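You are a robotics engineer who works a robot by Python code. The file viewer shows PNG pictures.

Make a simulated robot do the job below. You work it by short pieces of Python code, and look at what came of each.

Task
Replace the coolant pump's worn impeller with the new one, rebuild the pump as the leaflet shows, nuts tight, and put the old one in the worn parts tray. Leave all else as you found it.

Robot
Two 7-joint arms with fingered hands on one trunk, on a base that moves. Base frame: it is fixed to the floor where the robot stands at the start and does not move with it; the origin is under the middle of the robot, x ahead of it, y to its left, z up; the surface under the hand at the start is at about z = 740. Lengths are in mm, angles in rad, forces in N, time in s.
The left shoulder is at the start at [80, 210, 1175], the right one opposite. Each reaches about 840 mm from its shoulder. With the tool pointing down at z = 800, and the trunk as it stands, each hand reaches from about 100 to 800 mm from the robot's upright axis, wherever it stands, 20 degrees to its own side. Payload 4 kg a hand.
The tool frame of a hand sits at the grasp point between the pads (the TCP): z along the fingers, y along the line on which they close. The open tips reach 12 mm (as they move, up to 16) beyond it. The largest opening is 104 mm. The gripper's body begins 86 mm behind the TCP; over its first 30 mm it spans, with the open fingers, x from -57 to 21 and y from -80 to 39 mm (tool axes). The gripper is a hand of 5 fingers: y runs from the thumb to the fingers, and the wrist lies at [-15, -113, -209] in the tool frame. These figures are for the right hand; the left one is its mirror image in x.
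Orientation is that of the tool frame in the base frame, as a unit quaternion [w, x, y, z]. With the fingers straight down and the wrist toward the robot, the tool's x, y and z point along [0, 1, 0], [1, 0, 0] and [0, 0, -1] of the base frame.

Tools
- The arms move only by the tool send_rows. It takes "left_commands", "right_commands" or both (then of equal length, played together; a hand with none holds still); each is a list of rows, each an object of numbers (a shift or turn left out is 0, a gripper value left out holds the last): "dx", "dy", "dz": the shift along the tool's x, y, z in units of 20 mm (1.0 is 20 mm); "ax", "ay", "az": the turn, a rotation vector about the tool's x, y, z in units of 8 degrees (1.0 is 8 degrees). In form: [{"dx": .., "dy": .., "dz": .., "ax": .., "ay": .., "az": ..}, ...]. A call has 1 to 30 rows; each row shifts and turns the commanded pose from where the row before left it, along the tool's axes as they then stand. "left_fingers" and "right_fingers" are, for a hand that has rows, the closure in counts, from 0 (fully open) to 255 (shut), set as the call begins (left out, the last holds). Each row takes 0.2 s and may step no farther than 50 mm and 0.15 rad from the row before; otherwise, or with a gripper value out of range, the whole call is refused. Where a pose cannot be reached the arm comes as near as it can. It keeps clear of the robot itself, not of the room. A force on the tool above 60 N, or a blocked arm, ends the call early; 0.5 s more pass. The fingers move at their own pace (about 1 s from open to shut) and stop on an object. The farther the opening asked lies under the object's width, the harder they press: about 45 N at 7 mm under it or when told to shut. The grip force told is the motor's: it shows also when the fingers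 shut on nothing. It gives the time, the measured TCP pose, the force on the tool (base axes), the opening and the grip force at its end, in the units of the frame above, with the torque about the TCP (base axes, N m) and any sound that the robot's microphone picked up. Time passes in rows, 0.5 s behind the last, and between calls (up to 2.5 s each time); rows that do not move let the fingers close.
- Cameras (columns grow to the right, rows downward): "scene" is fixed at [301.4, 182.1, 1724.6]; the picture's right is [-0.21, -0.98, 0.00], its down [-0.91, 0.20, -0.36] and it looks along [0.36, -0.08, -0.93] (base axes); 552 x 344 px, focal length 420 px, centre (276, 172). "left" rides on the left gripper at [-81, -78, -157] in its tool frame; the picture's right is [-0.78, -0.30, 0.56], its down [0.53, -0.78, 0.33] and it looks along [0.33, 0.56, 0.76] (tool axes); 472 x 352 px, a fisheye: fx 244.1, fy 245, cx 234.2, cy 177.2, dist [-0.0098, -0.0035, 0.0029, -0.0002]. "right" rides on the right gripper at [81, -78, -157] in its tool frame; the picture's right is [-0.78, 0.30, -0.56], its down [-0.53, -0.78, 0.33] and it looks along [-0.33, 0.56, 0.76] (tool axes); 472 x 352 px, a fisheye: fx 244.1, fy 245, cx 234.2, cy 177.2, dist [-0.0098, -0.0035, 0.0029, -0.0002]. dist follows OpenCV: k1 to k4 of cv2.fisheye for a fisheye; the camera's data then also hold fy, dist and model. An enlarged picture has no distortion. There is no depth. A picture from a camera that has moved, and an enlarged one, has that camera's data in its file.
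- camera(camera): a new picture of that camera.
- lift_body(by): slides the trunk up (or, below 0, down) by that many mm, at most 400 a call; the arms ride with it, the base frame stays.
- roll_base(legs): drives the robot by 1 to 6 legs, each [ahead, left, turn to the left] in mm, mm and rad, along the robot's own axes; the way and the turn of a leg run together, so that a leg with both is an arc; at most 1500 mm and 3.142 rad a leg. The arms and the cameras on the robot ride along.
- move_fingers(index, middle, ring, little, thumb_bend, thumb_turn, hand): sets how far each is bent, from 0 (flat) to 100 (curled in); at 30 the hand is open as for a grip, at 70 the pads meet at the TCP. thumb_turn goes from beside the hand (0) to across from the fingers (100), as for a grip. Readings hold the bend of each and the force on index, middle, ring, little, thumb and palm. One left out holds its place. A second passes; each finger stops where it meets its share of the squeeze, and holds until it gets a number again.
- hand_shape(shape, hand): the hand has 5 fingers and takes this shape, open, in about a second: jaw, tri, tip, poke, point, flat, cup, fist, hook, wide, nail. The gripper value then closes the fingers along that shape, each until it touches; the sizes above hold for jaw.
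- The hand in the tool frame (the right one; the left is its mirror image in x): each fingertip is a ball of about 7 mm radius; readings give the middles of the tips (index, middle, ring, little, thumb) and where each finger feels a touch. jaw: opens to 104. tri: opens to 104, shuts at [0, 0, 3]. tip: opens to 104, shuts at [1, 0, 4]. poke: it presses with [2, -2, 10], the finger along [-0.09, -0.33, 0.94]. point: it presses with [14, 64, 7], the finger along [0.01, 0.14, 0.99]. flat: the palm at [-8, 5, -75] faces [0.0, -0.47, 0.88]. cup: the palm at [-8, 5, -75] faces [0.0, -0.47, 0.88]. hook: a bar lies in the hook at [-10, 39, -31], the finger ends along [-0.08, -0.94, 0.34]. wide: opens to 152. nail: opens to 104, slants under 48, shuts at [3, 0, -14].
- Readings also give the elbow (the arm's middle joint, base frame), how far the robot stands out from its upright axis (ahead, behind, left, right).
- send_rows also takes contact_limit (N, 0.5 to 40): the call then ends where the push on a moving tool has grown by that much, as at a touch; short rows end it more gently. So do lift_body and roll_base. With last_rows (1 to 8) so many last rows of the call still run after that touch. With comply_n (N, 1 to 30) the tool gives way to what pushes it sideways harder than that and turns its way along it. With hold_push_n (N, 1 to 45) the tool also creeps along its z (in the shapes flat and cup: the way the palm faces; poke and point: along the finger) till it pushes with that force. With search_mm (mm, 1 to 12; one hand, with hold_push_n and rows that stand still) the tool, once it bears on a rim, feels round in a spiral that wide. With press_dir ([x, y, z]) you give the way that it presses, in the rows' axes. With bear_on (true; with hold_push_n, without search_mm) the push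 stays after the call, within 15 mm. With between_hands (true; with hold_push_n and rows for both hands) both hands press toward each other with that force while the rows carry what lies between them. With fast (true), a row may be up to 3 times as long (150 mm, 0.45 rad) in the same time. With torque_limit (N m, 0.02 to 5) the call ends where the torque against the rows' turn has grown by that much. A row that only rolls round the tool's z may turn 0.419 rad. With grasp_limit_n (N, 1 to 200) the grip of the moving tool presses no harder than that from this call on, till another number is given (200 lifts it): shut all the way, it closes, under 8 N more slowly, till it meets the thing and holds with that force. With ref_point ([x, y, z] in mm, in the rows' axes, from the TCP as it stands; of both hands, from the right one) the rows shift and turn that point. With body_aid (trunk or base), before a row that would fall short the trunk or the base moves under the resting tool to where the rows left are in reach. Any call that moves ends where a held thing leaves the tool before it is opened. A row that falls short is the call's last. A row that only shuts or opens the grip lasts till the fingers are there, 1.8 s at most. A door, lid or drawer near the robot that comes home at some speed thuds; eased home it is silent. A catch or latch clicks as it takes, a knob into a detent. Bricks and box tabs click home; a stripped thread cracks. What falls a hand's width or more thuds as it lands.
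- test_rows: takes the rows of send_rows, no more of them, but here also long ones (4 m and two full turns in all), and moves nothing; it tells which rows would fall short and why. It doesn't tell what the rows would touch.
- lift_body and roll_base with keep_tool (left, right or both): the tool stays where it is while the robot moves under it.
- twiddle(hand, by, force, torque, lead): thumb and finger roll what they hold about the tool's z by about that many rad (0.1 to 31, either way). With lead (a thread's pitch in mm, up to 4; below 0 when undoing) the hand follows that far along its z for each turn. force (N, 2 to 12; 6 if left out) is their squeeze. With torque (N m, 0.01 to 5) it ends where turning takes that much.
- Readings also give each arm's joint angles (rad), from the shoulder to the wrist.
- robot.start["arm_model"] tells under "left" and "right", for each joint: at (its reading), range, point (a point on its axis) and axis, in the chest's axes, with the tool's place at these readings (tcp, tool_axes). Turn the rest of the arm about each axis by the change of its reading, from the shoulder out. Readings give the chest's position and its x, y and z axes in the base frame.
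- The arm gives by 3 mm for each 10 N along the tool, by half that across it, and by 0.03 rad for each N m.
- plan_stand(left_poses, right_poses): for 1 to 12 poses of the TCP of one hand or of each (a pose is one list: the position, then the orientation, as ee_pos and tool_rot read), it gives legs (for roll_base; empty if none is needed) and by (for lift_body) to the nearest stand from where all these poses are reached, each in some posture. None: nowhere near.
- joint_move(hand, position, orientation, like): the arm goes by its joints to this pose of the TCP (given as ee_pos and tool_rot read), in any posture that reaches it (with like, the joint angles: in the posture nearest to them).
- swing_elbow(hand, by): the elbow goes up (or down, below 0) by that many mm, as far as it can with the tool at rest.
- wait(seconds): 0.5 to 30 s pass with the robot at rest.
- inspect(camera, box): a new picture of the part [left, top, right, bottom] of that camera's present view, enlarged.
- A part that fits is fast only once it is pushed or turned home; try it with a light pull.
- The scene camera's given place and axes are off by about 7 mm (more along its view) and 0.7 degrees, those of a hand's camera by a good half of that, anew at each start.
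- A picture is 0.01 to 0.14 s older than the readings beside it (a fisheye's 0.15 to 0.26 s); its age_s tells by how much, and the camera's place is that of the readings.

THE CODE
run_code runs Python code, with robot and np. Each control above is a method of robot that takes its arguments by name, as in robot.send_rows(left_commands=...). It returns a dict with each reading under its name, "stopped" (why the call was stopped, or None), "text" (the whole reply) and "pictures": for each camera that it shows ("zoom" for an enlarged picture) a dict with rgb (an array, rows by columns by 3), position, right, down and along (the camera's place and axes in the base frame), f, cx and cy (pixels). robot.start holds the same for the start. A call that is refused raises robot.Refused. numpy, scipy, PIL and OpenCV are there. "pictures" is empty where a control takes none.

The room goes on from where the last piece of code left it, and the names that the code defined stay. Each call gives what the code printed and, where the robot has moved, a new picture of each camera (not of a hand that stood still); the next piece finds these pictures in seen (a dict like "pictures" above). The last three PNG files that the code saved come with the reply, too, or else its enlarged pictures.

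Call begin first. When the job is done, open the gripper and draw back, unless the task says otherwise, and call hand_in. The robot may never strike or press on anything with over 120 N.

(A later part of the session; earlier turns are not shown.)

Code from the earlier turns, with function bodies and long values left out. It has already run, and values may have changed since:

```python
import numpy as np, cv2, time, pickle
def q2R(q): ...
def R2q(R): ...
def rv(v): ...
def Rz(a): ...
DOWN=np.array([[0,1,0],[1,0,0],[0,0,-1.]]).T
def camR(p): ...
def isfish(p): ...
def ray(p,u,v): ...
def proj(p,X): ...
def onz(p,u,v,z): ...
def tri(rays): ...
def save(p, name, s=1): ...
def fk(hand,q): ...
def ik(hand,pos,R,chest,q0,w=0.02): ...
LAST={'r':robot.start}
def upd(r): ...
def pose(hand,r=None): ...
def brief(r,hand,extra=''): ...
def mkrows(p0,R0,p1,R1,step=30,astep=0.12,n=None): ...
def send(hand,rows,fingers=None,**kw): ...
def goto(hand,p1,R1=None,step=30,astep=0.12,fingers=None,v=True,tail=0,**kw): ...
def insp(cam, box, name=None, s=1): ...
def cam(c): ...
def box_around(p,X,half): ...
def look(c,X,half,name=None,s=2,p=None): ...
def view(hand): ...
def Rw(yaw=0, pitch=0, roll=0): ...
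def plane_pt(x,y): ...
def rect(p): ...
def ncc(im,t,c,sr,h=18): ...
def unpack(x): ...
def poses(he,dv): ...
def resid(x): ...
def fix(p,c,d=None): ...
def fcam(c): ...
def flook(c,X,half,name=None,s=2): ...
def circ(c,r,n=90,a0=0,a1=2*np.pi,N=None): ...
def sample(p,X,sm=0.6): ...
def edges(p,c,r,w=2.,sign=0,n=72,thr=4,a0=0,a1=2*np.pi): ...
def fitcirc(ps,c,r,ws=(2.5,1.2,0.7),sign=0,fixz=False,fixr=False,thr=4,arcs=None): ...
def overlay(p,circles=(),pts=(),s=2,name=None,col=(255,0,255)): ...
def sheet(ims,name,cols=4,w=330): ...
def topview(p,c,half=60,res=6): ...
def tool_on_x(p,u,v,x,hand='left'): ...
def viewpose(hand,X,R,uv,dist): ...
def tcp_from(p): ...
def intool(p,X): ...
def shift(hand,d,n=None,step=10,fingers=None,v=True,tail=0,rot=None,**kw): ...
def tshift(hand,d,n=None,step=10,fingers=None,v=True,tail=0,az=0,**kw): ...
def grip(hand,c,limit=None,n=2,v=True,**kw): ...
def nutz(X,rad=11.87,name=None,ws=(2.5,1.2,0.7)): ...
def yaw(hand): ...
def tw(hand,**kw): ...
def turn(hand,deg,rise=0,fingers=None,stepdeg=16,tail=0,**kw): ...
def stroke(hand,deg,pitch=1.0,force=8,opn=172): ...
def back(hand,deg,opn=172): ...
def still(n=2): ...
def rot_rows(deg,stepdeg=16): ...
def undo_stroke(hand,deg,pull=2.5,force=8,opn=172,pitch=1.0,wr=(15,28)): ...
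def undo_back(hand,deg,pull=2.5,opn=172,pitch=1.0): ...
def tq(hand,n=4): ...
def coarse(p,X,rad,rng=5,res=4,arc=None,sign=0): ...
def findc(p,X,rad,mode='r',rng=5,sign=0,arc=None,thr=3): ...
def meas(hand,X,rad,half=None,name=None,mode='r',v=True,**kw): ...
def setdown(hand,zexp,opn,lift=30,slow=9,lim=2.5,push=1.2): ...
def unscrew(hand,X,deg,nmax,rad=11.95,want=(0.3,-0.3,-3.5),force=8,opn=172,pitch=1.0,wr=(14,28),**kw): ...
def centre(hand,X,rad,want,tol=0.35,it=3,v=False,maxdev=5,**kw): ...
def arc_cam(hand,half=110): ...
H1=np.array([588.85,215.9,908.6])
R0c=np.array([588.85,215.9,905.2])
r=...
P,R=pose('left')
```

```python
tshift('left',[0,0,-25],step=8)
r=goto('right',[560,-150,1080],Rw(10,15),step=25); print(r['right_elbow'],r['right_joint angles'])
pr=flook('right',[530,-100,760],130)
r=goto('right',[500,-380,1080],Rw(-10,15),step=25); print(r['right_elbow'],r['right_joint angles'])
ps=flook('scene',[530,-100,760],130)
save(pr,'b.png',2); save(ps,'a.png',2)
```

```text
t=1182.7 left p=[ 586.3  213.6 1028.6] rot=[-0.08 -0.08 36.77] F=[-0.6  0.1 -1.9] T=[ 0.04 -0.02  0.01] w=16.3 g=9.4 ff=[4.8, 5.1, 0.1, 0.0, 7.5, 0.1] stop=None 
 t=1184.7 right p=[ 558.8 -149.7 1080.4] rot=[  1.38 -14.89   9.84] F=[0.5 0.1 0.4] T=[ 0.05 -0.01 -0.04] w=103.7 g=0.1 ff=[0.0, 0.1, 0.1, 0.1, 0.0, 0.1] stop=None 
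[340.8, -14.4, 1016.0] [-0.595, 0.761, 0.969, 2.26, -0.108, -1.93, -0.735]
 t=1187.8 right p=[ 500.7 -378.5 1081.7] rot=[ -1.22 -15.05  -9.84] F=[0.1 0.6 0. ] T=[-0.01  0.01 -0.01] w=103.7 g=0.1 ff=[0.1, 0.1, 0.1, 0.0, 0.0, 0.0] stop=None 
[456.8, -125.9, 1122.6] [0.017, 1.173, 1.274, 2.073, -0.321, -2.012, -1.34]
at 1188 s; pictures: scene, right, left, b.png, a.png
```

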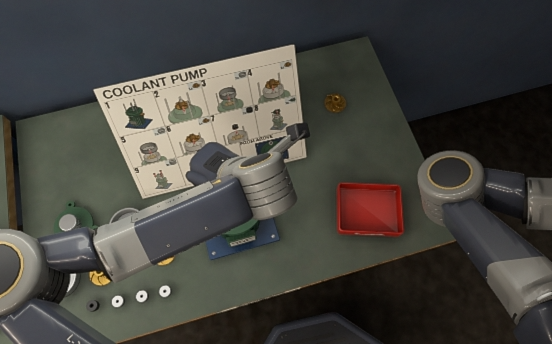

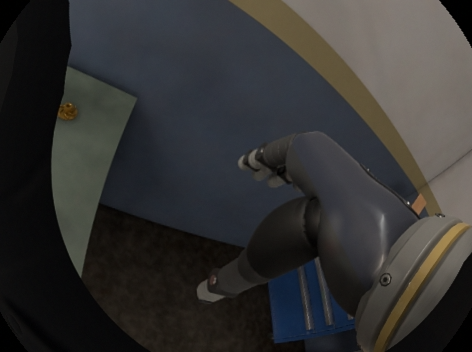

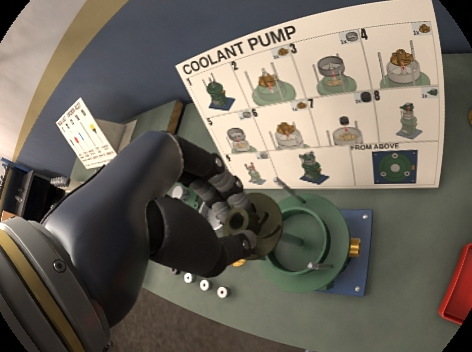

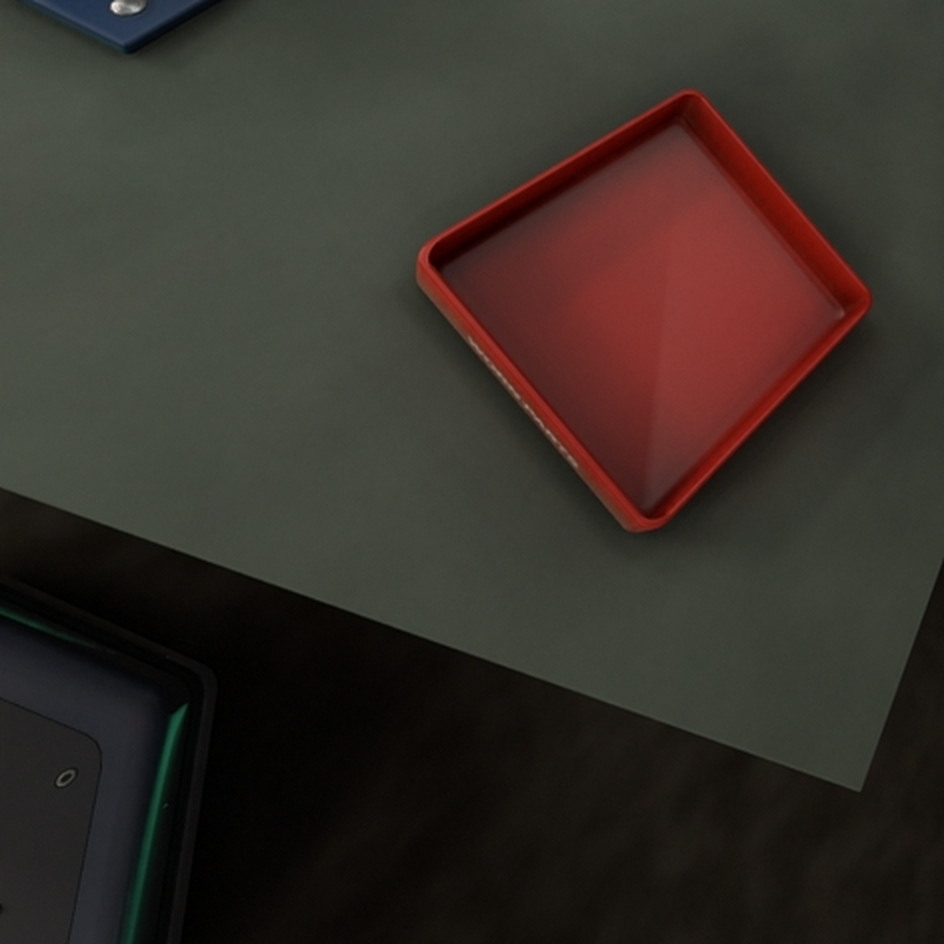

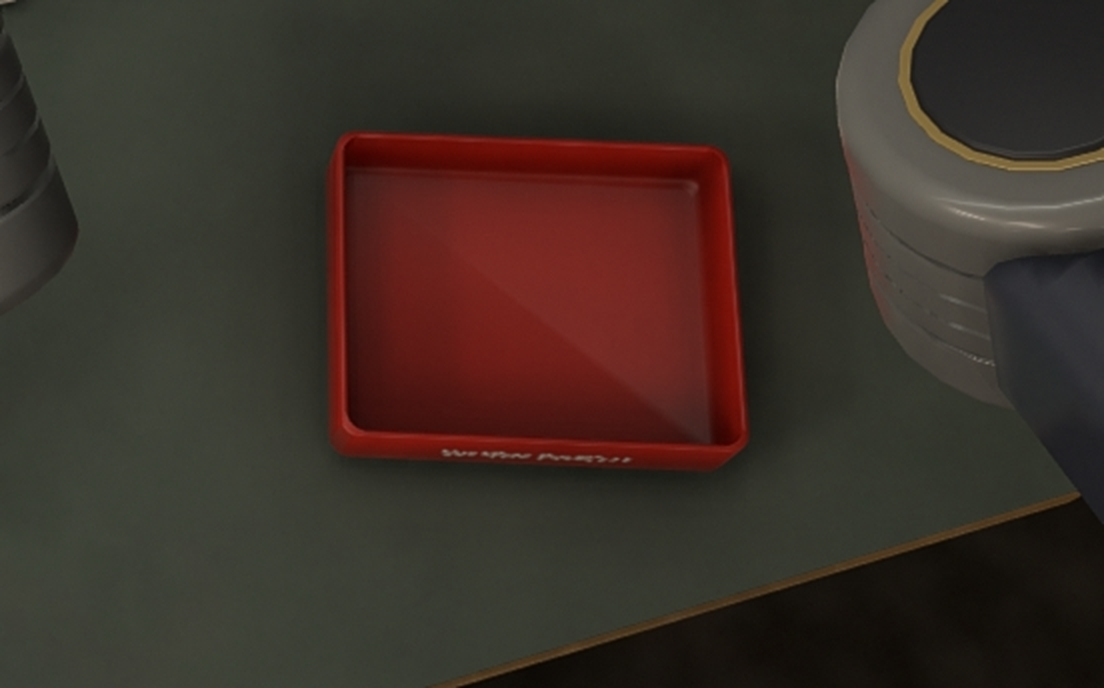

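```python
cs=[]
for a,b in [((347,136),(690,93)),((723,150),(869,300)),((744,444),(650,525)),((345,428),(423,254))]:
    X,e=tri([ray(ps,a[0]/2,a[1]/2),ray(pr,b[0]/2,b[1]/2)]); print(X,e); cs.append(X)
TR=np.mean(cs,0); print(TR)
QR=[0.9,1.2,-1.0,1.9,1.0,-1.5,0.2]
try:
    r=upd(robot.joint_move(hand='right',position=[560,-380,1090],orientation=R2q(Rw(0,10)),like=QR)); brief(r,'right'); print(r['right_elbow'],r['right_joint angles'])
except robot.Refused as e: print('refused',e)
p0,R0=pose('left'); Rt=Rw(-16)
rows=mkrows(p0,R0,np.array([TR[0],TR[1],1020]),Rt,30,0.1); rows+=mkrows(np.array([0,0,1020.]),Rt,np.array([0,0,768.]),Rt,30)
print(robot.test_rows(left_commands=rows)['text'])
```

```text
[617.23 -42.98 776.21] [1.93, 1.93]
[ 580.97 -180.6   779.99] [1.77, 1.77]
[ 469.67 -149.5   790.7 ] [0.72, 0.72]
[508.49 -13.68 772.56] [1.26, 1.26]
[544.09 -96.69 779.87]
 t=1192.9 right p=[ 559.6 -379.3 1089.7] rot=[ 0.   -9.9   0.08] F=[ 0.   0.2 -1.1] T=[0.01 0.   0.  ] w=103.7 g=0.0 ff=[0.0, 0.1, 0.1, 0.0, 0.0, 0.1] stop=None 
[158.9, -407.0, 1105.7] [1.587, 1.122, -1.031, 1.803, 1.204, -1.332, -0.024]
every row is in reach
left fingertips at the last pose, as now bent (base frame): [[557.0, -108.0, 763.0], [561.0, -90.0, 763.0], [548.0, -70.0, 832.0], [549.0, -58.0, 837.0], [532.0, -93.0, 765.0]]
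at 1193 s; pictures: scene, right
```

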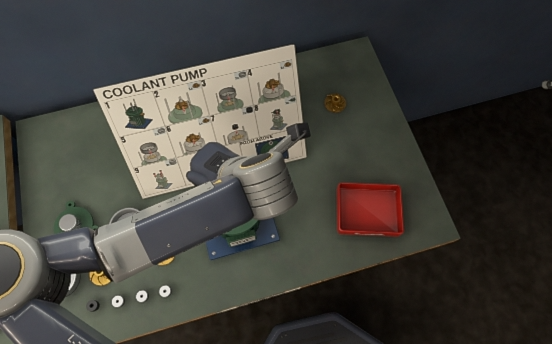

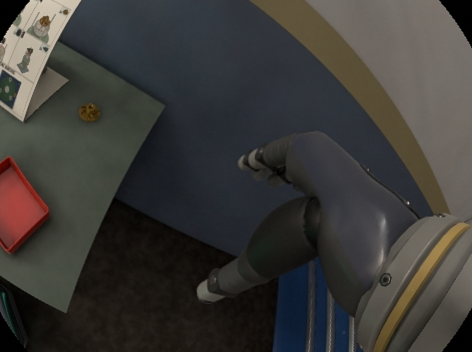

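```python
r=goto('left',[545,-97,1020],Rw(-16),step=20,astep=0.08); print(r['left_elbow'])
r=goto('left',[545,-97,900],Rw(-16),step=20); print(r['left_elbow'])
r=goto('left',[545,-97,812],Rw(-16),step=20,contact_limit=5); print(r['left_elbow'])
flook('left',[545,-97,770],110,'b.png')
assert not r['stopped']
setdown('left',770,168,lift=50)
flook('left',[545,-97,770],110,'a.png');
```

```text
t=1197.1 left p=[ 544.4  -95.5 1019.7] rot=[ -0.08  -0.41 -15.69] F=[-0.3  0.3 -1. ] T=[-0.01 -0.03 -0.03] w=15.6 g=9.6 ff=[5.2, 5.8, 0.0, 0.0, 7.6, 0.0] stop=None 
[482.6, 246.0, 1244.6]
 t=1198.9 left p=[545.3 -97.2 898.4] rot=[  0.08   0.24 -16.17] F=[ 0.2  0.5 -1.4] T=[0.   0.01 0.02] w=14.4 g=10.5 ff=[5.3, 5.9, 0.1, 0.0, 7.7, 0.0] stop=None 
[476.0, 240.1, 1183.8]
 t=1203.0 left p=[543.8 -96.5 811.9] rot=[  0.08   0.24 -16.17] F=[-0.2  0.4 -0.7] T=[0. 0. 0.] w=14.8 g=9.9 ff=[5.8, 5.8, 0.1, 0.0, 8.2, 0.1] stop=None 
[459.3, 228.6, 1139.9]
 t=1207.4 left p=[544.  -95.6 768.6] rot=[  0.08   0.24 -16.17] F=[ 0.7  0.9 -0.4] T=[-0.03 -0.02  0.  ] w=14.6 g=10.2 ff=[5.9, 5.6, 0.0, 0.0, 8.3, 0.0] stop=stopped in row 10 (left hand): the force on the tool changed by as much as was asked; the commanded pose now lies on the row's line, as far along as the tool got 
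  set [0.08, 0.94, 1.28] [544.  -96.  768.4]
 t=1211.6 left p=[543.9 -97.3 816.7] rot=[  0.     0.33 -16.42] F=[ 1.1  0.3 -0.6] T=[ 0.03 -0.01  0.01] w=36.4 g=0.1 ff=[0.0, 0.1, 0.0, 0.0, 0.0, 0.1] stop=None
at 1212 s; pictures: scene, left, b.png, a.png
```

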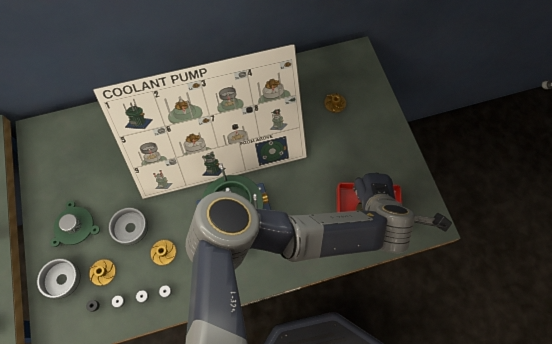

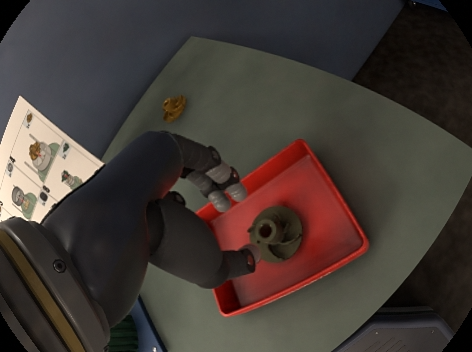

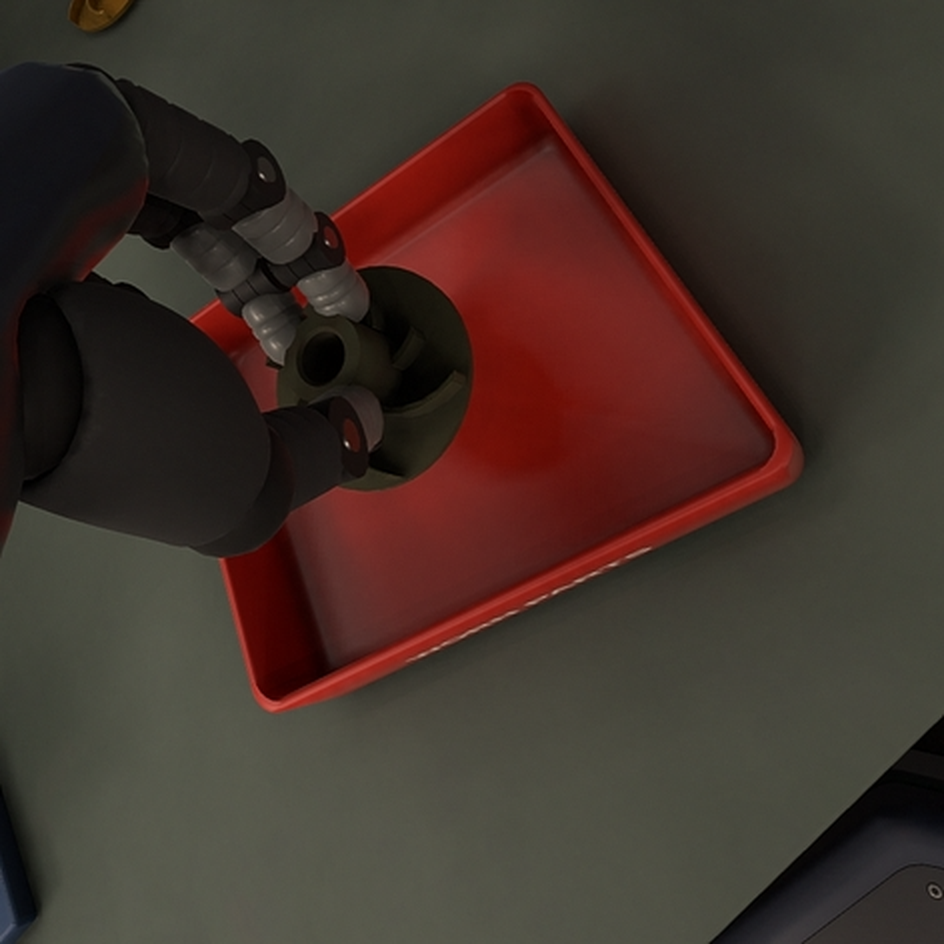

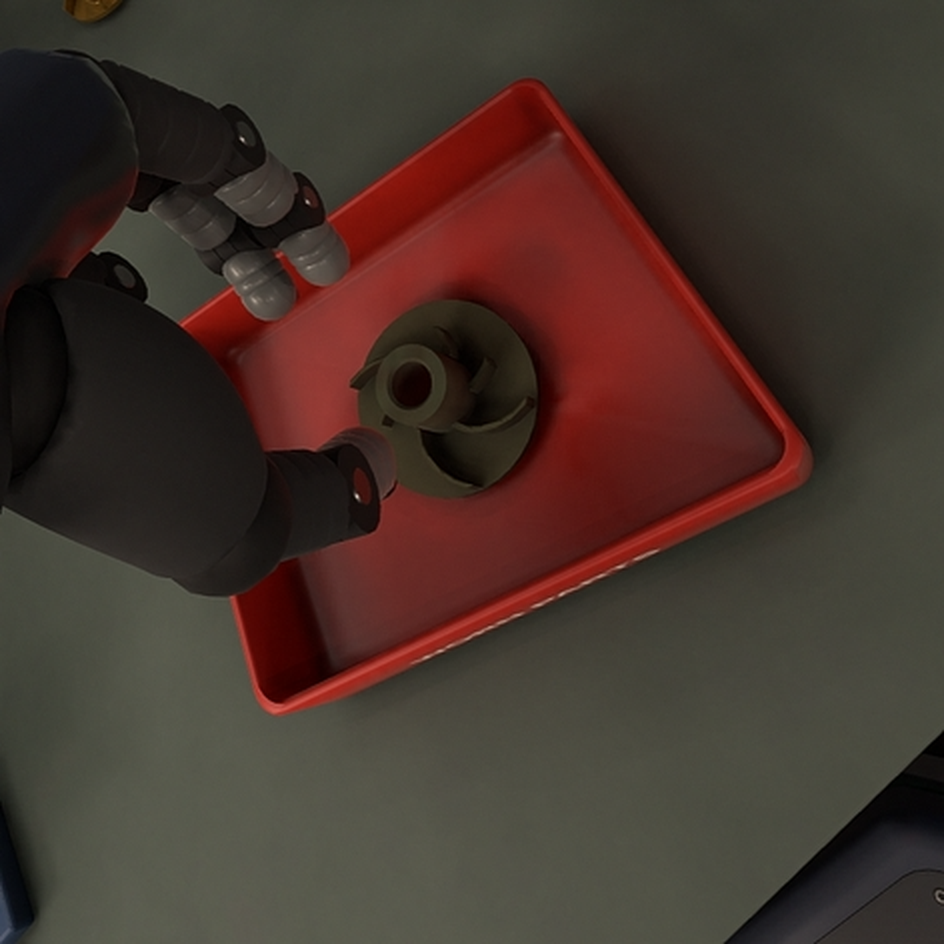

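```python
goto('left',[545,-97,1030],Rw(-16),step=25); r=goto('left',[560,450,1060],DOWN,step=30); print(r['left_elbow'],r['left_joint angles'])
c,t,p=meas('scene',[845,-100,768.3],11,half=45,mode='z',rng=12,name='a.png'); NEW=c
r=upd(robot.lift_body(by=-170,keep_tool='right')); brief(r,'left'); brief(r,'right'); print(r['chest position'],r['left_elbow'],r['right_elbow'])
r=upd(robot.hand_shape(shape='tri',hand='right')); grip('right',165,limit=10)
p0,R0=pose('right'); Rn=Rw(18); P1=np.array([700,-200,950.]); P2=NEW+[0,0,70]
rows=mkrows(p0,R0,P1,Rn,40,0.1)+mkrows(P1,Rn,P2,Rn,40)+mkrows(P2,Rn,NEW-[0,0,4],Rn,40)
print(robot.test_rows(right_commands=rows)['text'])
```

```text
t=1214.0 left p=[ 545.2  -96.7 1032.3] rot=[  0.16  -0.16 -15.85] F=[-0.2  0.3  0. ] T=[ 0.03  0.03 -0.01] w=36.4 g=0.1 ff=[0.1, 0.0, 0.0, 0.0, 0.0, 0.0] stop=None 
 t=1218.4 left p=[ 558.6  452.7 1059.3] rot=[-0.32  0.   -0.16] F=[0.3 0.3 0.5] T=[ 0.   -0.02 -0.03] w=36.4 g=0.1 ff=[0.0, 0.1, 0.0, 0.1, 0.0, 0.1] stop=None 
[165.4, 579.9, 1239.1] [1.567, 1.562, -1.471, 1.878, 1.386, -1.052, 0.356]
meas scene: c=[854.69 -98.71 768.3 ] r=11.00 q=0.96 n=69 tool=None
 t=1221.5 left p=[557.7 452.8 889.3] rot=[-0.32  0.16  0.32] F=[0.5 0.6 0. ] T=[-0.01 -0.01  0.01] w=36.4 g=0.0 ff=[0.1, 0.1, 0.0, 0.1, 0.0, 0.0] stop=None 
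 t=1221.5 right p=[ 559.9 -379.  1091.4] rot=[ 0.   -9.9   0.08] F=[0.5 0.5 0.7] T=[-0.02  0.04  0.  ] w=103.7 g=0.1 ff=[0.0, 0.0, 0.0, 0.0, 0.0, 0.0] stop=None 
[105.8, 69.7, 1075.1] [164.8, 579.3, 1074.4] [208.7, -439.3, 1062.5]
grip t=1224.8 right p=[ 559.8 -380.  1091. ] rot=[ 0.   -9.9   0.08] F=[-0.6 -0.7  0.4] T=[-0.03 -0.01 -0.02] w=36.0 g=0.2 ff=[0.0, 0.0, 0.0, 0.0, 0.0, 0.1] stop=None 
   tips [[8.9, 24.8, 3.0], [-9.0, 25.7, 3.9], [-24.8, -7.4, -55.1], [-35.6, -7.8, -61.8], [0.3, -27.5, 2.5]]
every row is in reach
right fingertips at the last pose, as now bent (base frame): [[876.0, -83.0, 760.0], [883.0, -100.0, 760.0], [856.0, -125.0, 819.0], [859.0, -136.0, 826.0], [830.0, -108.0, 761.0]]
at 1225 s; pictures: scene, right, left, a.png
```

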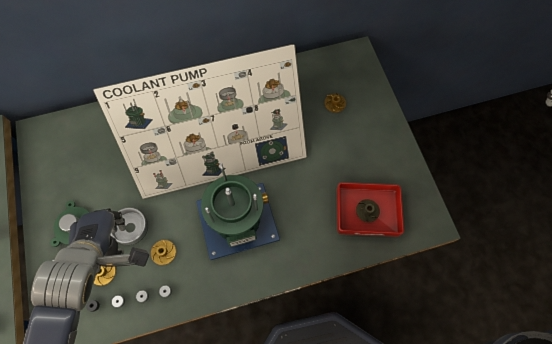

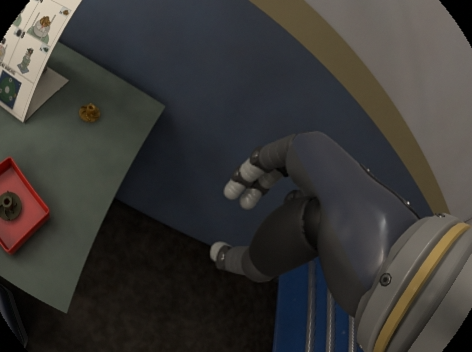

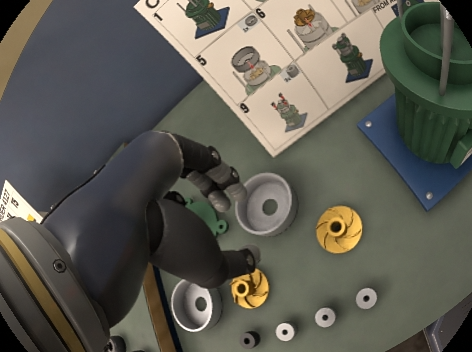

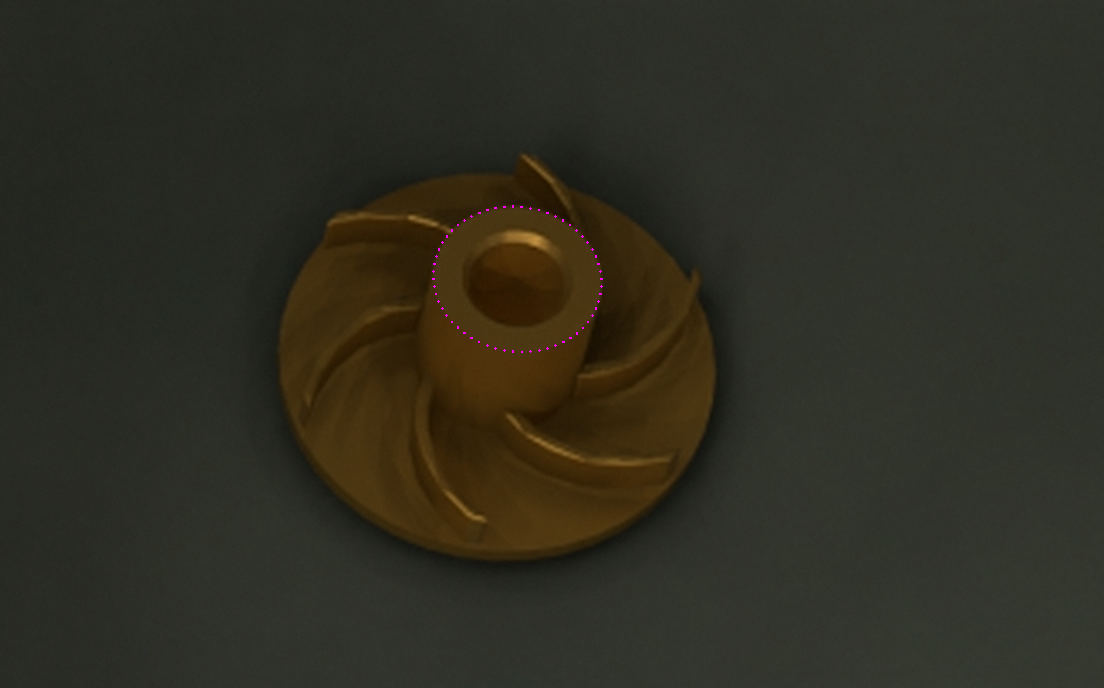

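```python
r=goto('right',P1,Rn,step=25,astep=0.08); print(r['right_elbow'])
r=goto('right',P2,Rn,step=20,tail=1); print(r['right_elbow'],r['right_joint angles'])
centre('right',NEW,11,[0,1.2,25],v=True,it=1,mode='z',maxdev=7,rng=7)
centre('right',NEW,11,[0,1.2,10],v=True,it=1,mode='z',maxdev=7,rng=7)
centre('right',NEW,11,[0,1.2,-2.5],v=True,tol=1.0,it=2,mode='z',maxdev=7,rng=7)
meas('right',NEW,11,half=50,mode='r',name='b.png',rng=7); brief(LAST['r'],'right')
```

```text
t=1227.6 right p=[ 701.  -199.6  948.3] rot=[-0.24 -0.08 18.14] F=[0.  0.6 0.3] T=[-0.02 -0.01  0.  ] w=36.0 g=0.0 ff=[0.0, 0.1, 0.1, 0.0, 0.0, 0.0] stop=None 
[356.4, -383.6, 1030.7]
 t=1230.4 right p=[854.6 -98.5 838.9] rot=[-0.16  0.   17.98] F=[ 0.  -0.9 -0.1] T=[ 0.    0.03 -0.03] w=36.0 g=0.1 ff=[0.1, 0.1, 0.0, 0.0, 0.1, 0.0] stop=None 
[462.1, -240.1, 1018.3] [0.274, 1.414, -1.168, 0.564, 1.194, -0.998, -0.087]
   centre [853.31 -99.35 768.3 ] [-0.49 -1.5  45.9 ] 0.99 10.89
   centre [ 856.08 -103.53  768.3 ] [-5.3  -0.98 13.99] 0.74 11.19
Traceback (most recent call last):
  File "code69", line 6, in <module>
    centre('right',NEW,11,[0,1.2,-2.5],v=True,tol=1.0,it=2,mode='z',maxdev=7,rng=7)
    ~~~~~~^^^^^^^^^^^^^^^^^^^^^^^^^^^^^^^^^^^^^^^^^^^^^^^^^^^^^^^^^^^^^^^^^^^^^^^^^
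  File "code46", line 8, in centre
    overlay(p,[(c,LAST['rad'])],name='bad.png'); raise Exception(f'bad fit {q} {c} {LAST["rad"]}')
                                                 ^^^^^^^^^^^^^^^^^^^^^^^^^^^^^^^^^^^^^^^^^^^^^^^^^
Exception: bad fit 0.7818181818181819 [861.16 -94.18 768.3 ] 11.281199446370106
at 1234 s; pictures: scene, right, bad.png
```

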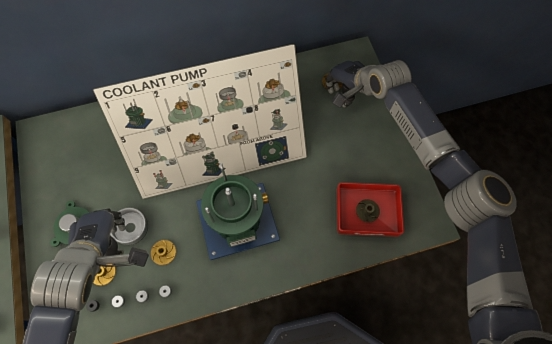

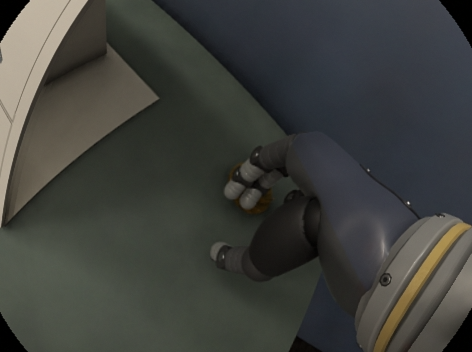

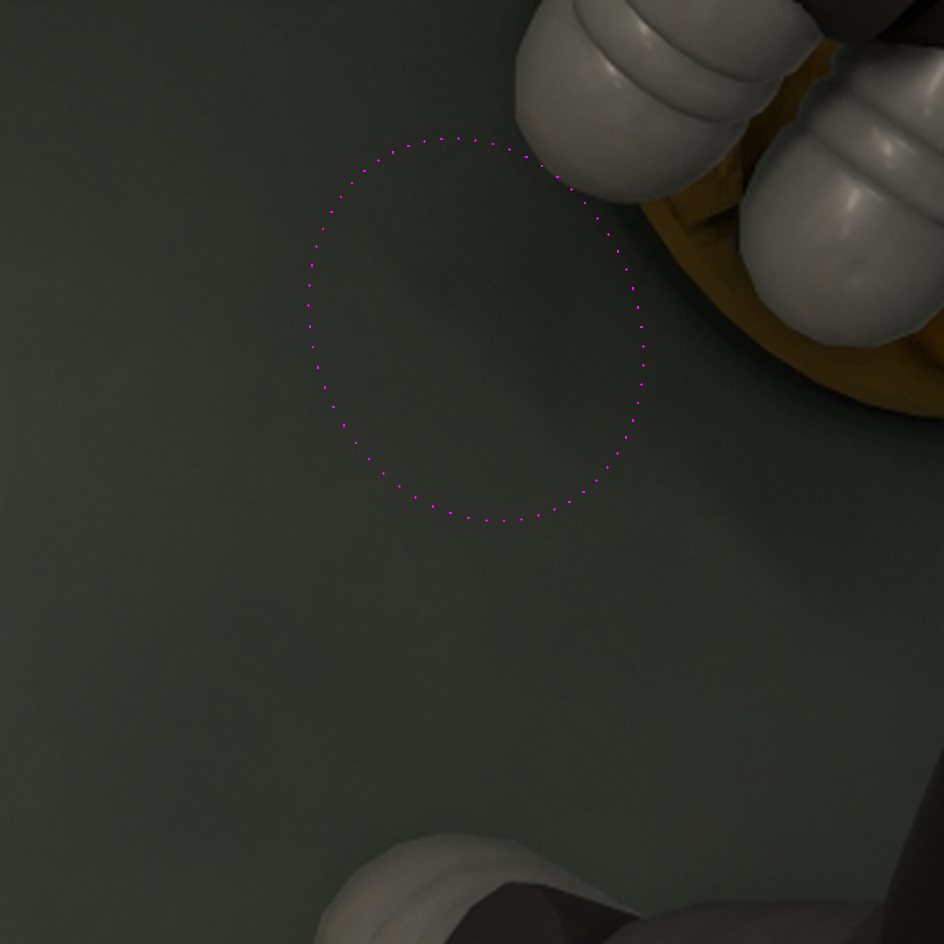

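```python
print(LAST['r']['text'])
r=upd(robot.wait(seconds=0.5)); brief(r,'right'); print(r['right_joint angles'],r['right_elbow'])
flook('right',NEW+[20,-20,0],80,'a.png'); flook('scene',NEW+[20,-20,0],90,'b.png');
```

```text
time_s: 1233.8
left_ee_pos: [558.5, 452.7, 887.6]
left_tool_rot: [0.001, 0.705, 0.709, -0.003]
left_wrist_force: [-0.5, 0.3, 0.3]
left_torque: [0.01, 0.02, 0.0]
left_width: 36.4
left_grip_force: 0.1
left_shape: tri
left_bend: [56.0, 56.0, 95.0, 96.0, 55.0, 100.0]
left_finger forces: [0.0, 0.0, 0.1, 0.1, 0.1, 0.0]
left_fingertips: [[-8.8, 25.4, 4.9], [9.4, 25.3, 4.1], [24.9, -6.8, -55.3], [35.7, -7.5, -61.8], [0.5, -26.7, 3.1]]
left_joint angles: [1.571, 1.576, -1.48, 1.883, 1.386, -1.044, 0.372]
left_elbow: [164.8, 581.3, 1073.2]
right_ee_pos: [854.1, -107.2, 779.6]
right_tool_rot: [0.001, 0.588, 0.809, -0.001]
right_wrist_force: [-0.6, -0.5, 0.1]
right_torque: [-0.01, 0.0, -0.04]
right_width: 36.0
right_grip_force: 0.0
right_shape: tri
right_bend: [56.0, 56.0, 95.0, 96.0, 56.0, 100.0]
right_finger forces: [0.0, 0.0, 0.0, 0.1, 0.1, 0.1]
right_fingertips: [[8.9, 24.8, 3.0], [-9.0, 25.7, 3.9], [-24.8, -7.4, -55.1], [-35.6, -7.8, -61.8], [0.3, -27.5, 2.5]]
right_joint angles: [0.264, 1.321, -1.192, 0.504, 1.206, -0.885, -0.145]
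right_elbow: [457.4, -232.0, 988.9]
right joints allow a turn about the tool's z of: [1.047, -0.349]
trunk travel left (down, up): [-450.0, 390.0]
robot x, y, heading: [102.9, 69.0, -0.003]
stands out: [815.0, 270.0, 568.0, 371.0]
chest position: [107.5, 70.2, 1074.2]
chest axes: [[1.0, 0.0, -0.0029], [0.0, 1.0, -0.0007], [0.0029, 0.0007, 1.0]]
 t=1234.3 right p=[ 854.1 -106.9  779.7] rot=[-0.16  0.   17.98] F=[ 0.5  0.2 -0.1] T=[ 0.04 -0.02 -0.02] w=36.0 g=0.1 ff=[0.0, 0.0, 0.0, 0.1, 0.0, 0.0] stop=None 
[0.264, 1.321, -1.192, 0.506, 1.206, -0.885, -0.143] [457.4, -232.0, 988.9]
at 1234 s; pictures: scene, a.png, b.png
```

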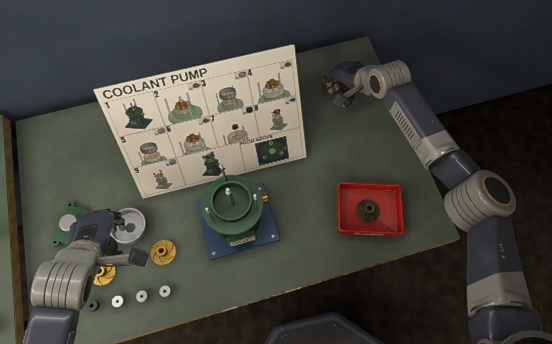

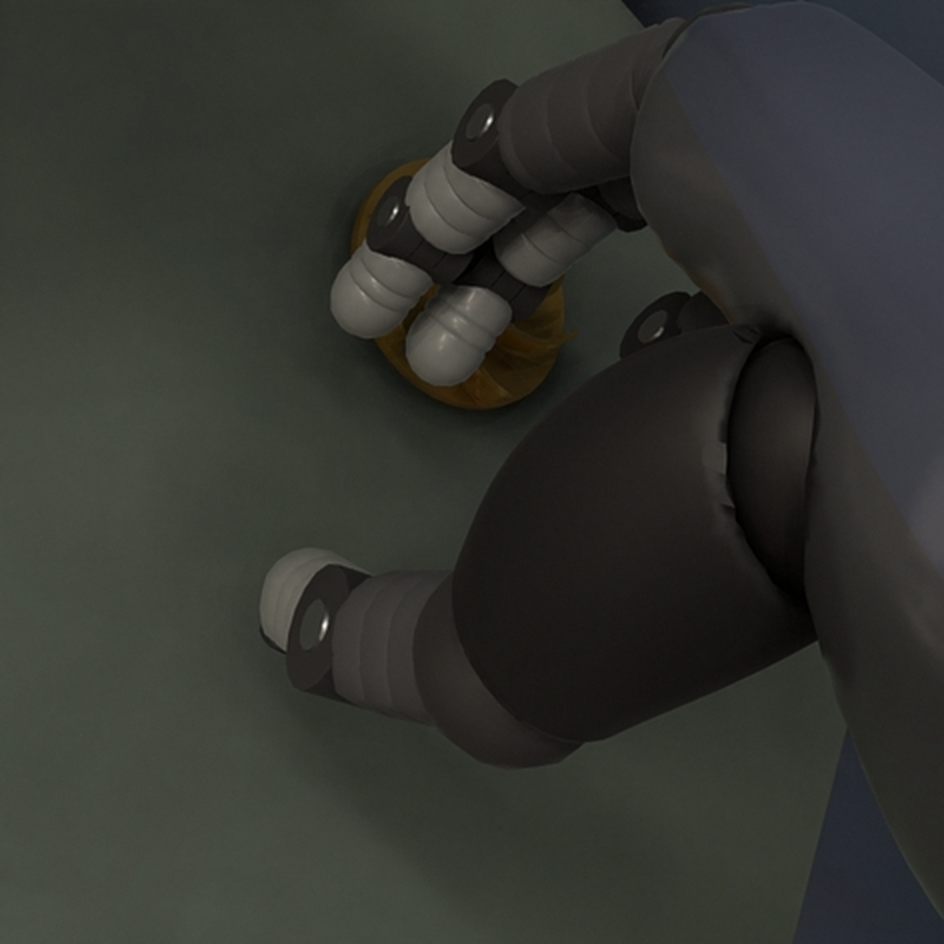

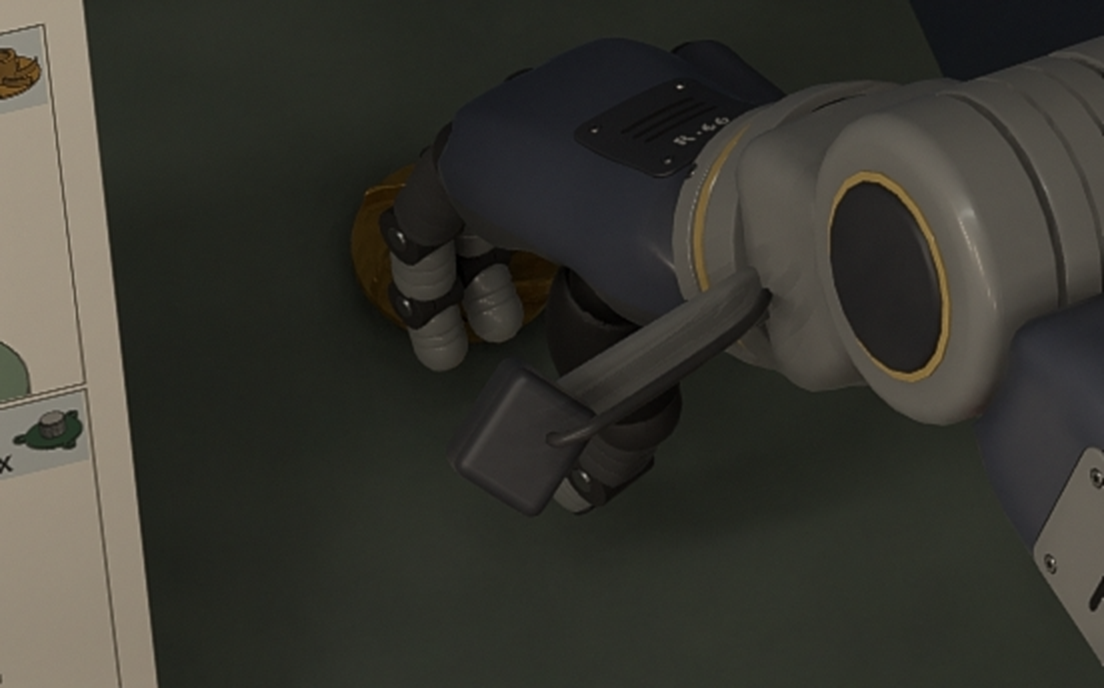

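```python
tshift('right',[0,0,-50],step=8,contact_limit=5)
goto('right',[790,-130,870],Rn,step=15,tail=1)
p=flook('scene',[915,-100,760],70,'a.png')
c,t,p=meas('scene',[915,-100,768.3],11,half=50,mode='z',rng=20,name='b.png'); NEW=c
meas('right',NEW,11,half=50,mode='z',name='c.png',rng=7);
```

```text
t=1236.8 right p=[ 853.7 -106.4  827.3] rot=[-0.16  0.   17.98] F=[ 0.8 -0.1  0.6] T=[-0.02 -0.03  0.03] w=36.0 g=0.1 ff=[0.0, 0.0, 0.0, 0.0, 0.1, 0.0] stop=None 
 t=1238.4 right p=[ 791.  -131.4  871.7] rot=[ 0.24 -0.08 17.98] F=[-0.9 -0.1 -0.3] T=[0.01 0.01 0.  ] w=36.0 g=0.1 ff=[0.1, 0.0, 0.0, 0.0, 0.1, 0.1] stop=None 
meas scene: c=[ 921.89 -109.45  768.3 ] r=11.00 q=0.94 n=71 tool=None
meas right: c=[ 921.12 -109.38  768.3 ] r=10.98 q=0.95 n=58 tool=[-23.22 131.06 103.19]
at 1238 s; pictures: scene, right, a.png, b.png, c.png
```

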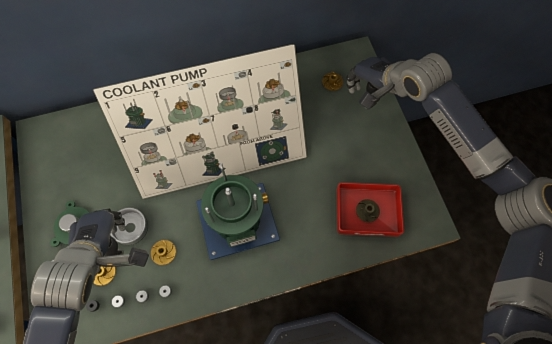

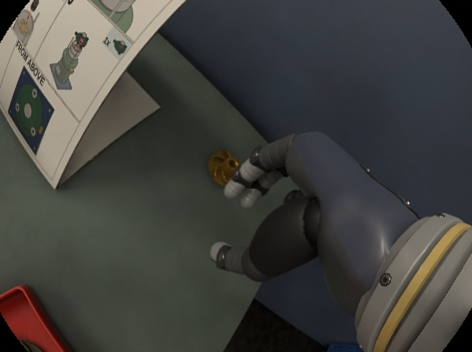

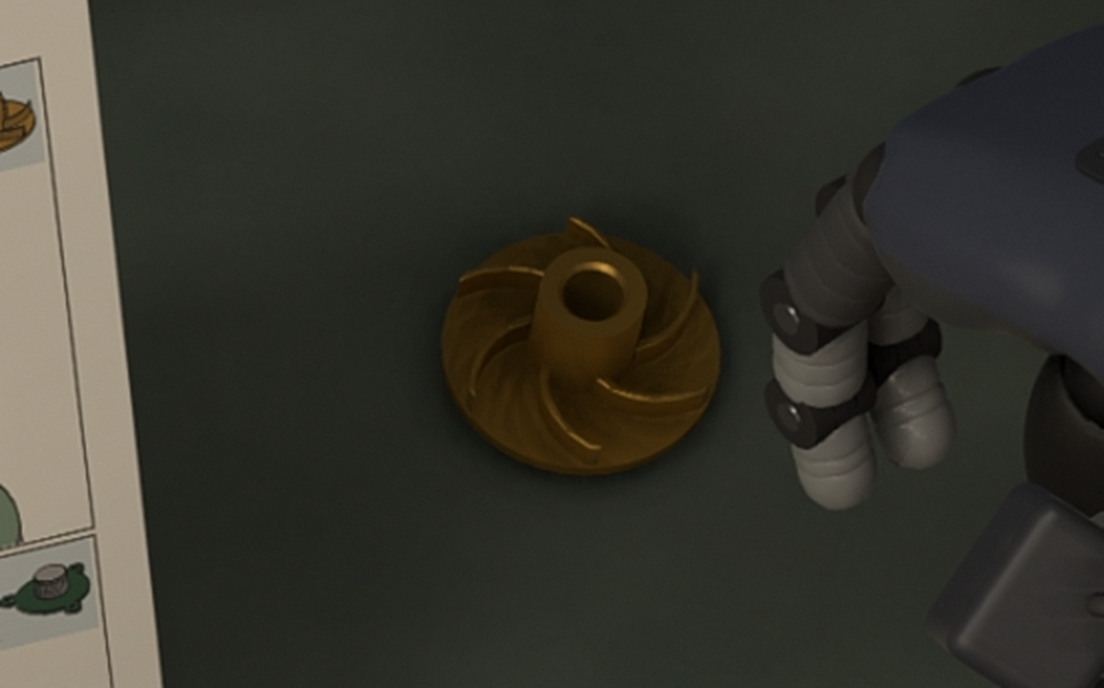

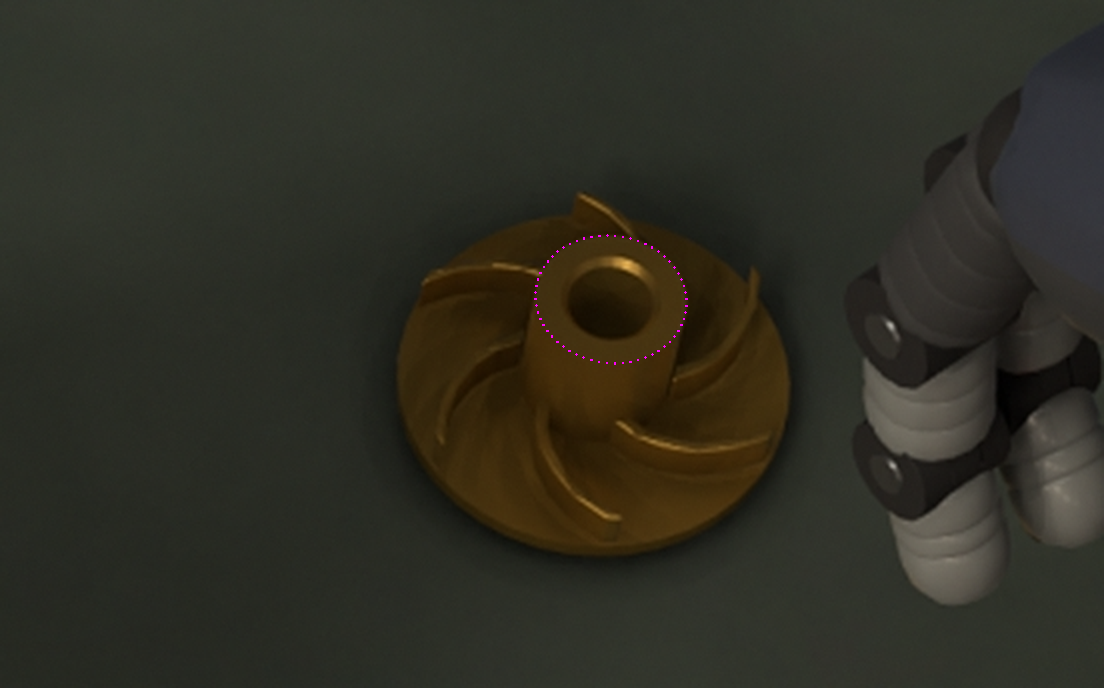

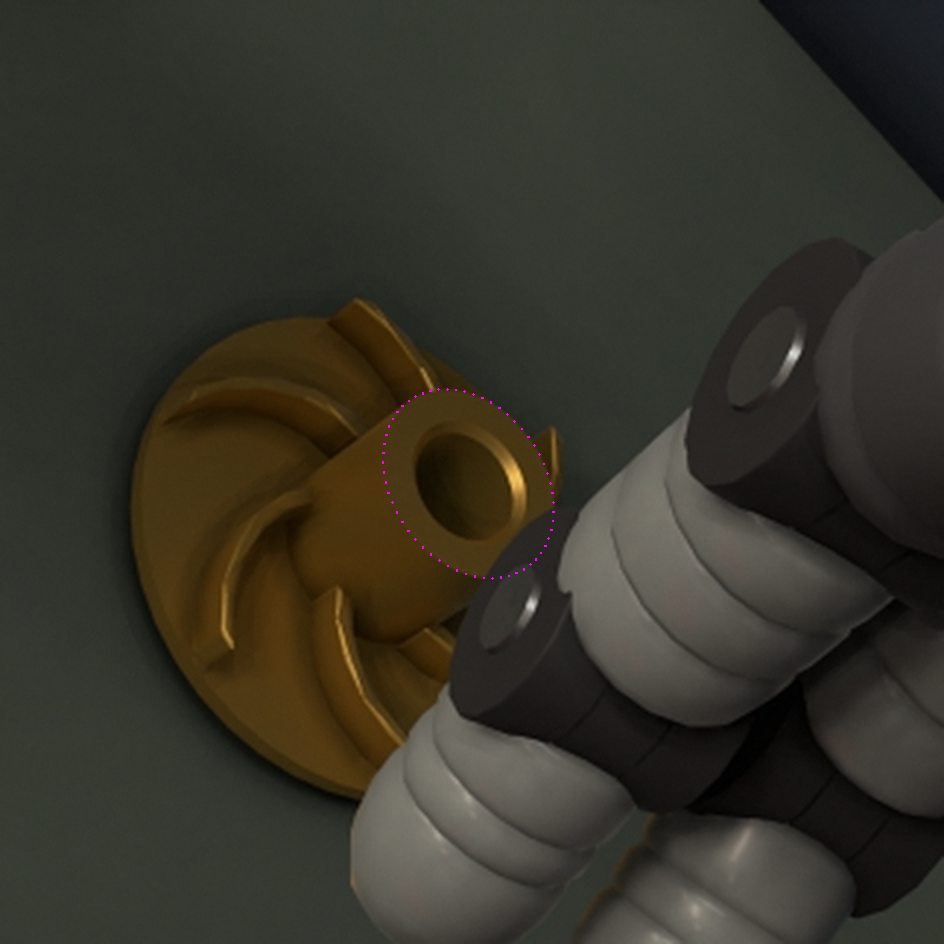

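```python
r=upd(robot.roll_base(legs=[[0,0,0.37]],keep_tool='both')); brief(r,'left'); brief(r,'right'); print(r['robot x, y, heading'],r['right_elbow'],r['right_joint angles'])
c,t,p=meas('scene',NEW,11,half=50,mode='z',rng=10); NEW=c
p0,R0=pose('right'); Rn=Rw(5); P2=NEW+[0,0,60]
rows=mkrows(p0,R0,P2,Rn,40,0.1)+mkrows(P2,Rn,NEW-[0,0,4],Rn,40)
print(robot.test_rows(right_commands=rows)['text'])
```

```text
t=1241.8 left p=[558.2 452.5 887.3] rot=[-0.32  0.    0.32] F=[-0.1 -0.5  0.1] T=[-0.01  0.03  0.01] w=36.4 g=0.0 ff=[0.1, 0.0, 0.0, 0.0, 0.1, 0.1] stop=None 
 t=1241.8 right p=[ 791.3 -131.7  871.6] rot=[ 0.41  0.08 18.23] F=[0.8 0.3 0. ] T=[ 0.02 -0.02 -0.03] w=36.0 g=0.1 ff=[0.0, 0.0, 0.0, 0.1, 0.1, 0.0] stop=None 
[103.3, 69.7, 0.368] [433.7, -319.8, 987.3] [1.196, 1.297, -1.196, 1.372, 1.14, -1.222, 0.131]
meas scene: c=[ 921.9  -109.43  768.3 ] r=10.97 q=0.97 n=70 tool=None
every row is in reach
right fingertips at the last pose, as now bent (base frame): [[946.0, -96.0, 760.0], [948.0, -114.0, 760.0], [917.0, -133.0, 819.0], [917.0, -144.0, 826.0], [895.0, -110.0, 761.0]]
at 1242 s; pictures: scene, 1484_zoom.png
```

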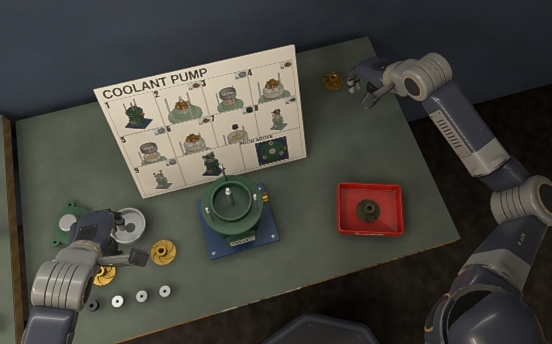

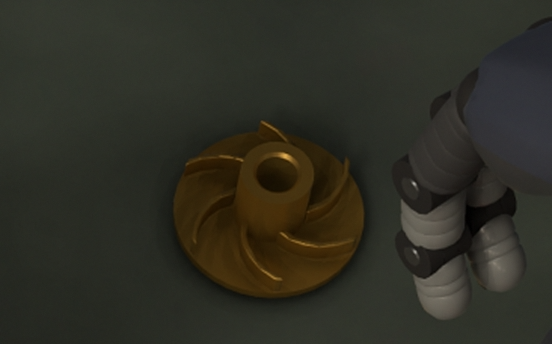

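```python
Rn=Rw(12)
r=goto('right',P2,Rn,step=15,tail=1); print(r['right_elbow'],r['right_joint angles'])
ims=[]
for zt in (40,22,9,-2.5):
    c,t,p=meas('right',NEW,11,half=45,mode='z',rng=6); ims.append(overlay(p,[(c,11)],s=1))
    if LAST['q']<0.85 or np.linalg.norm(c-NEW)>4: print('moved?'); break
    r=tshift('right',t-[0,1.2,zt],step=4,contact_limit=3,tail=1)
    if r['stopped']: break
c,t,p=meas('right',NEW,11,half=45,mode='z',rng=6); ims.append(overlay(p,[(c,11)],s=1)); meas('right',NEW,11,mode='r',rng=6)
sheet(ims,'a.png',3,470)
```

```text
t=1244.4 right p=[ 922.  -107.9  829.3] rot=[ 0.   -0.16 12.02] F=[-0.6  0.1 -1.3] T=[-0.03 -0.02 -0.01] w=36.0 g=0.1 ff=[0.0, 0.0, 0.0, 0.0, 0.0, 0.0] stop=None 
[520.0, -220.0, 1010.0] [0.742, 1.372, -1.148, 0.618, 1.129, -0.993, -0.026]
meas right: c=[ 920.37 -110.08  768.3 ] r=10.91 q=0.97 n=70 tool=[-2.48 -0.14 60.24]
 t=1246.6 right p=[ 922.2 -109.2  809.6] rot=[ 0.   -0.16 12.02] F=[ 0.7  0.6 -0.2] T=[-0.01 -0.01  0.  ] w=36.0 g=0.1 ff=[0.1, 0.0, 0.0, 0.0, 0.0, 0.0] stop=None 
meas right: c=[ 922.19 -107.7   768.3 ] r=10.97 q=0.97 n=69 tool=[-0.14  1.88 40.74]
 t=1248.3 right p=[ 921.6 -109.8  789. ] rot=[-0.08 -0.08 11.93] F=[ 0.4 -0.3 -0.3] T=[0.01 0.   0.01] w=36.0 g=0.2 ff=[0.0, 0.0, 0.1, 0.1, 0.1, 0.0] stop=None 
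meas right: c=[ 922.04 -109.54  768.3 ] r=10.93 q=0.99 n=68 tool=[-0.12  1.24 21.7 ]
 t=1249.5 right p=[ 922.9 -109.2  776.7] rot=[ 0.   -0.16 12.02] F=[ 0.  -0.4 -0.6] T=[0.01 0.02 0.  ] w=36.0 g=0.1 ff=[0.1, 0.0, 0.0, 0.1, 0.0, 0.1] stop=None 
meas right: c=[ 921.34 -108.67  768.3 ] r=10.85 q=0.97 n=69 tool=[-0.63 -0.63  8.32]
 t=1250.5 right p=[ 919.7 -112.   765.4] rot=[-0.08 -0.08 12.02] F=[0.  0.3 0. ] T=[ 0.04 -0.04  0.  ] w=36.0 g=0.0 ff=[0.0, 0.0, 0.0, 0.1, 0.0, 0.0] stop=None 
meas right: c=[ 921.15 -108.71  768.3 ] r=10.83 q=0.96 n=68 tool=[ 1.    1.64 -2.92]
meas right: c=[ 922.53 -109.58  766.03] r=11.00 q=0.97 n=69 tool=[-0.14  2.8  -0.65]
at 1251 s; pictures: scene, right, a.png
```

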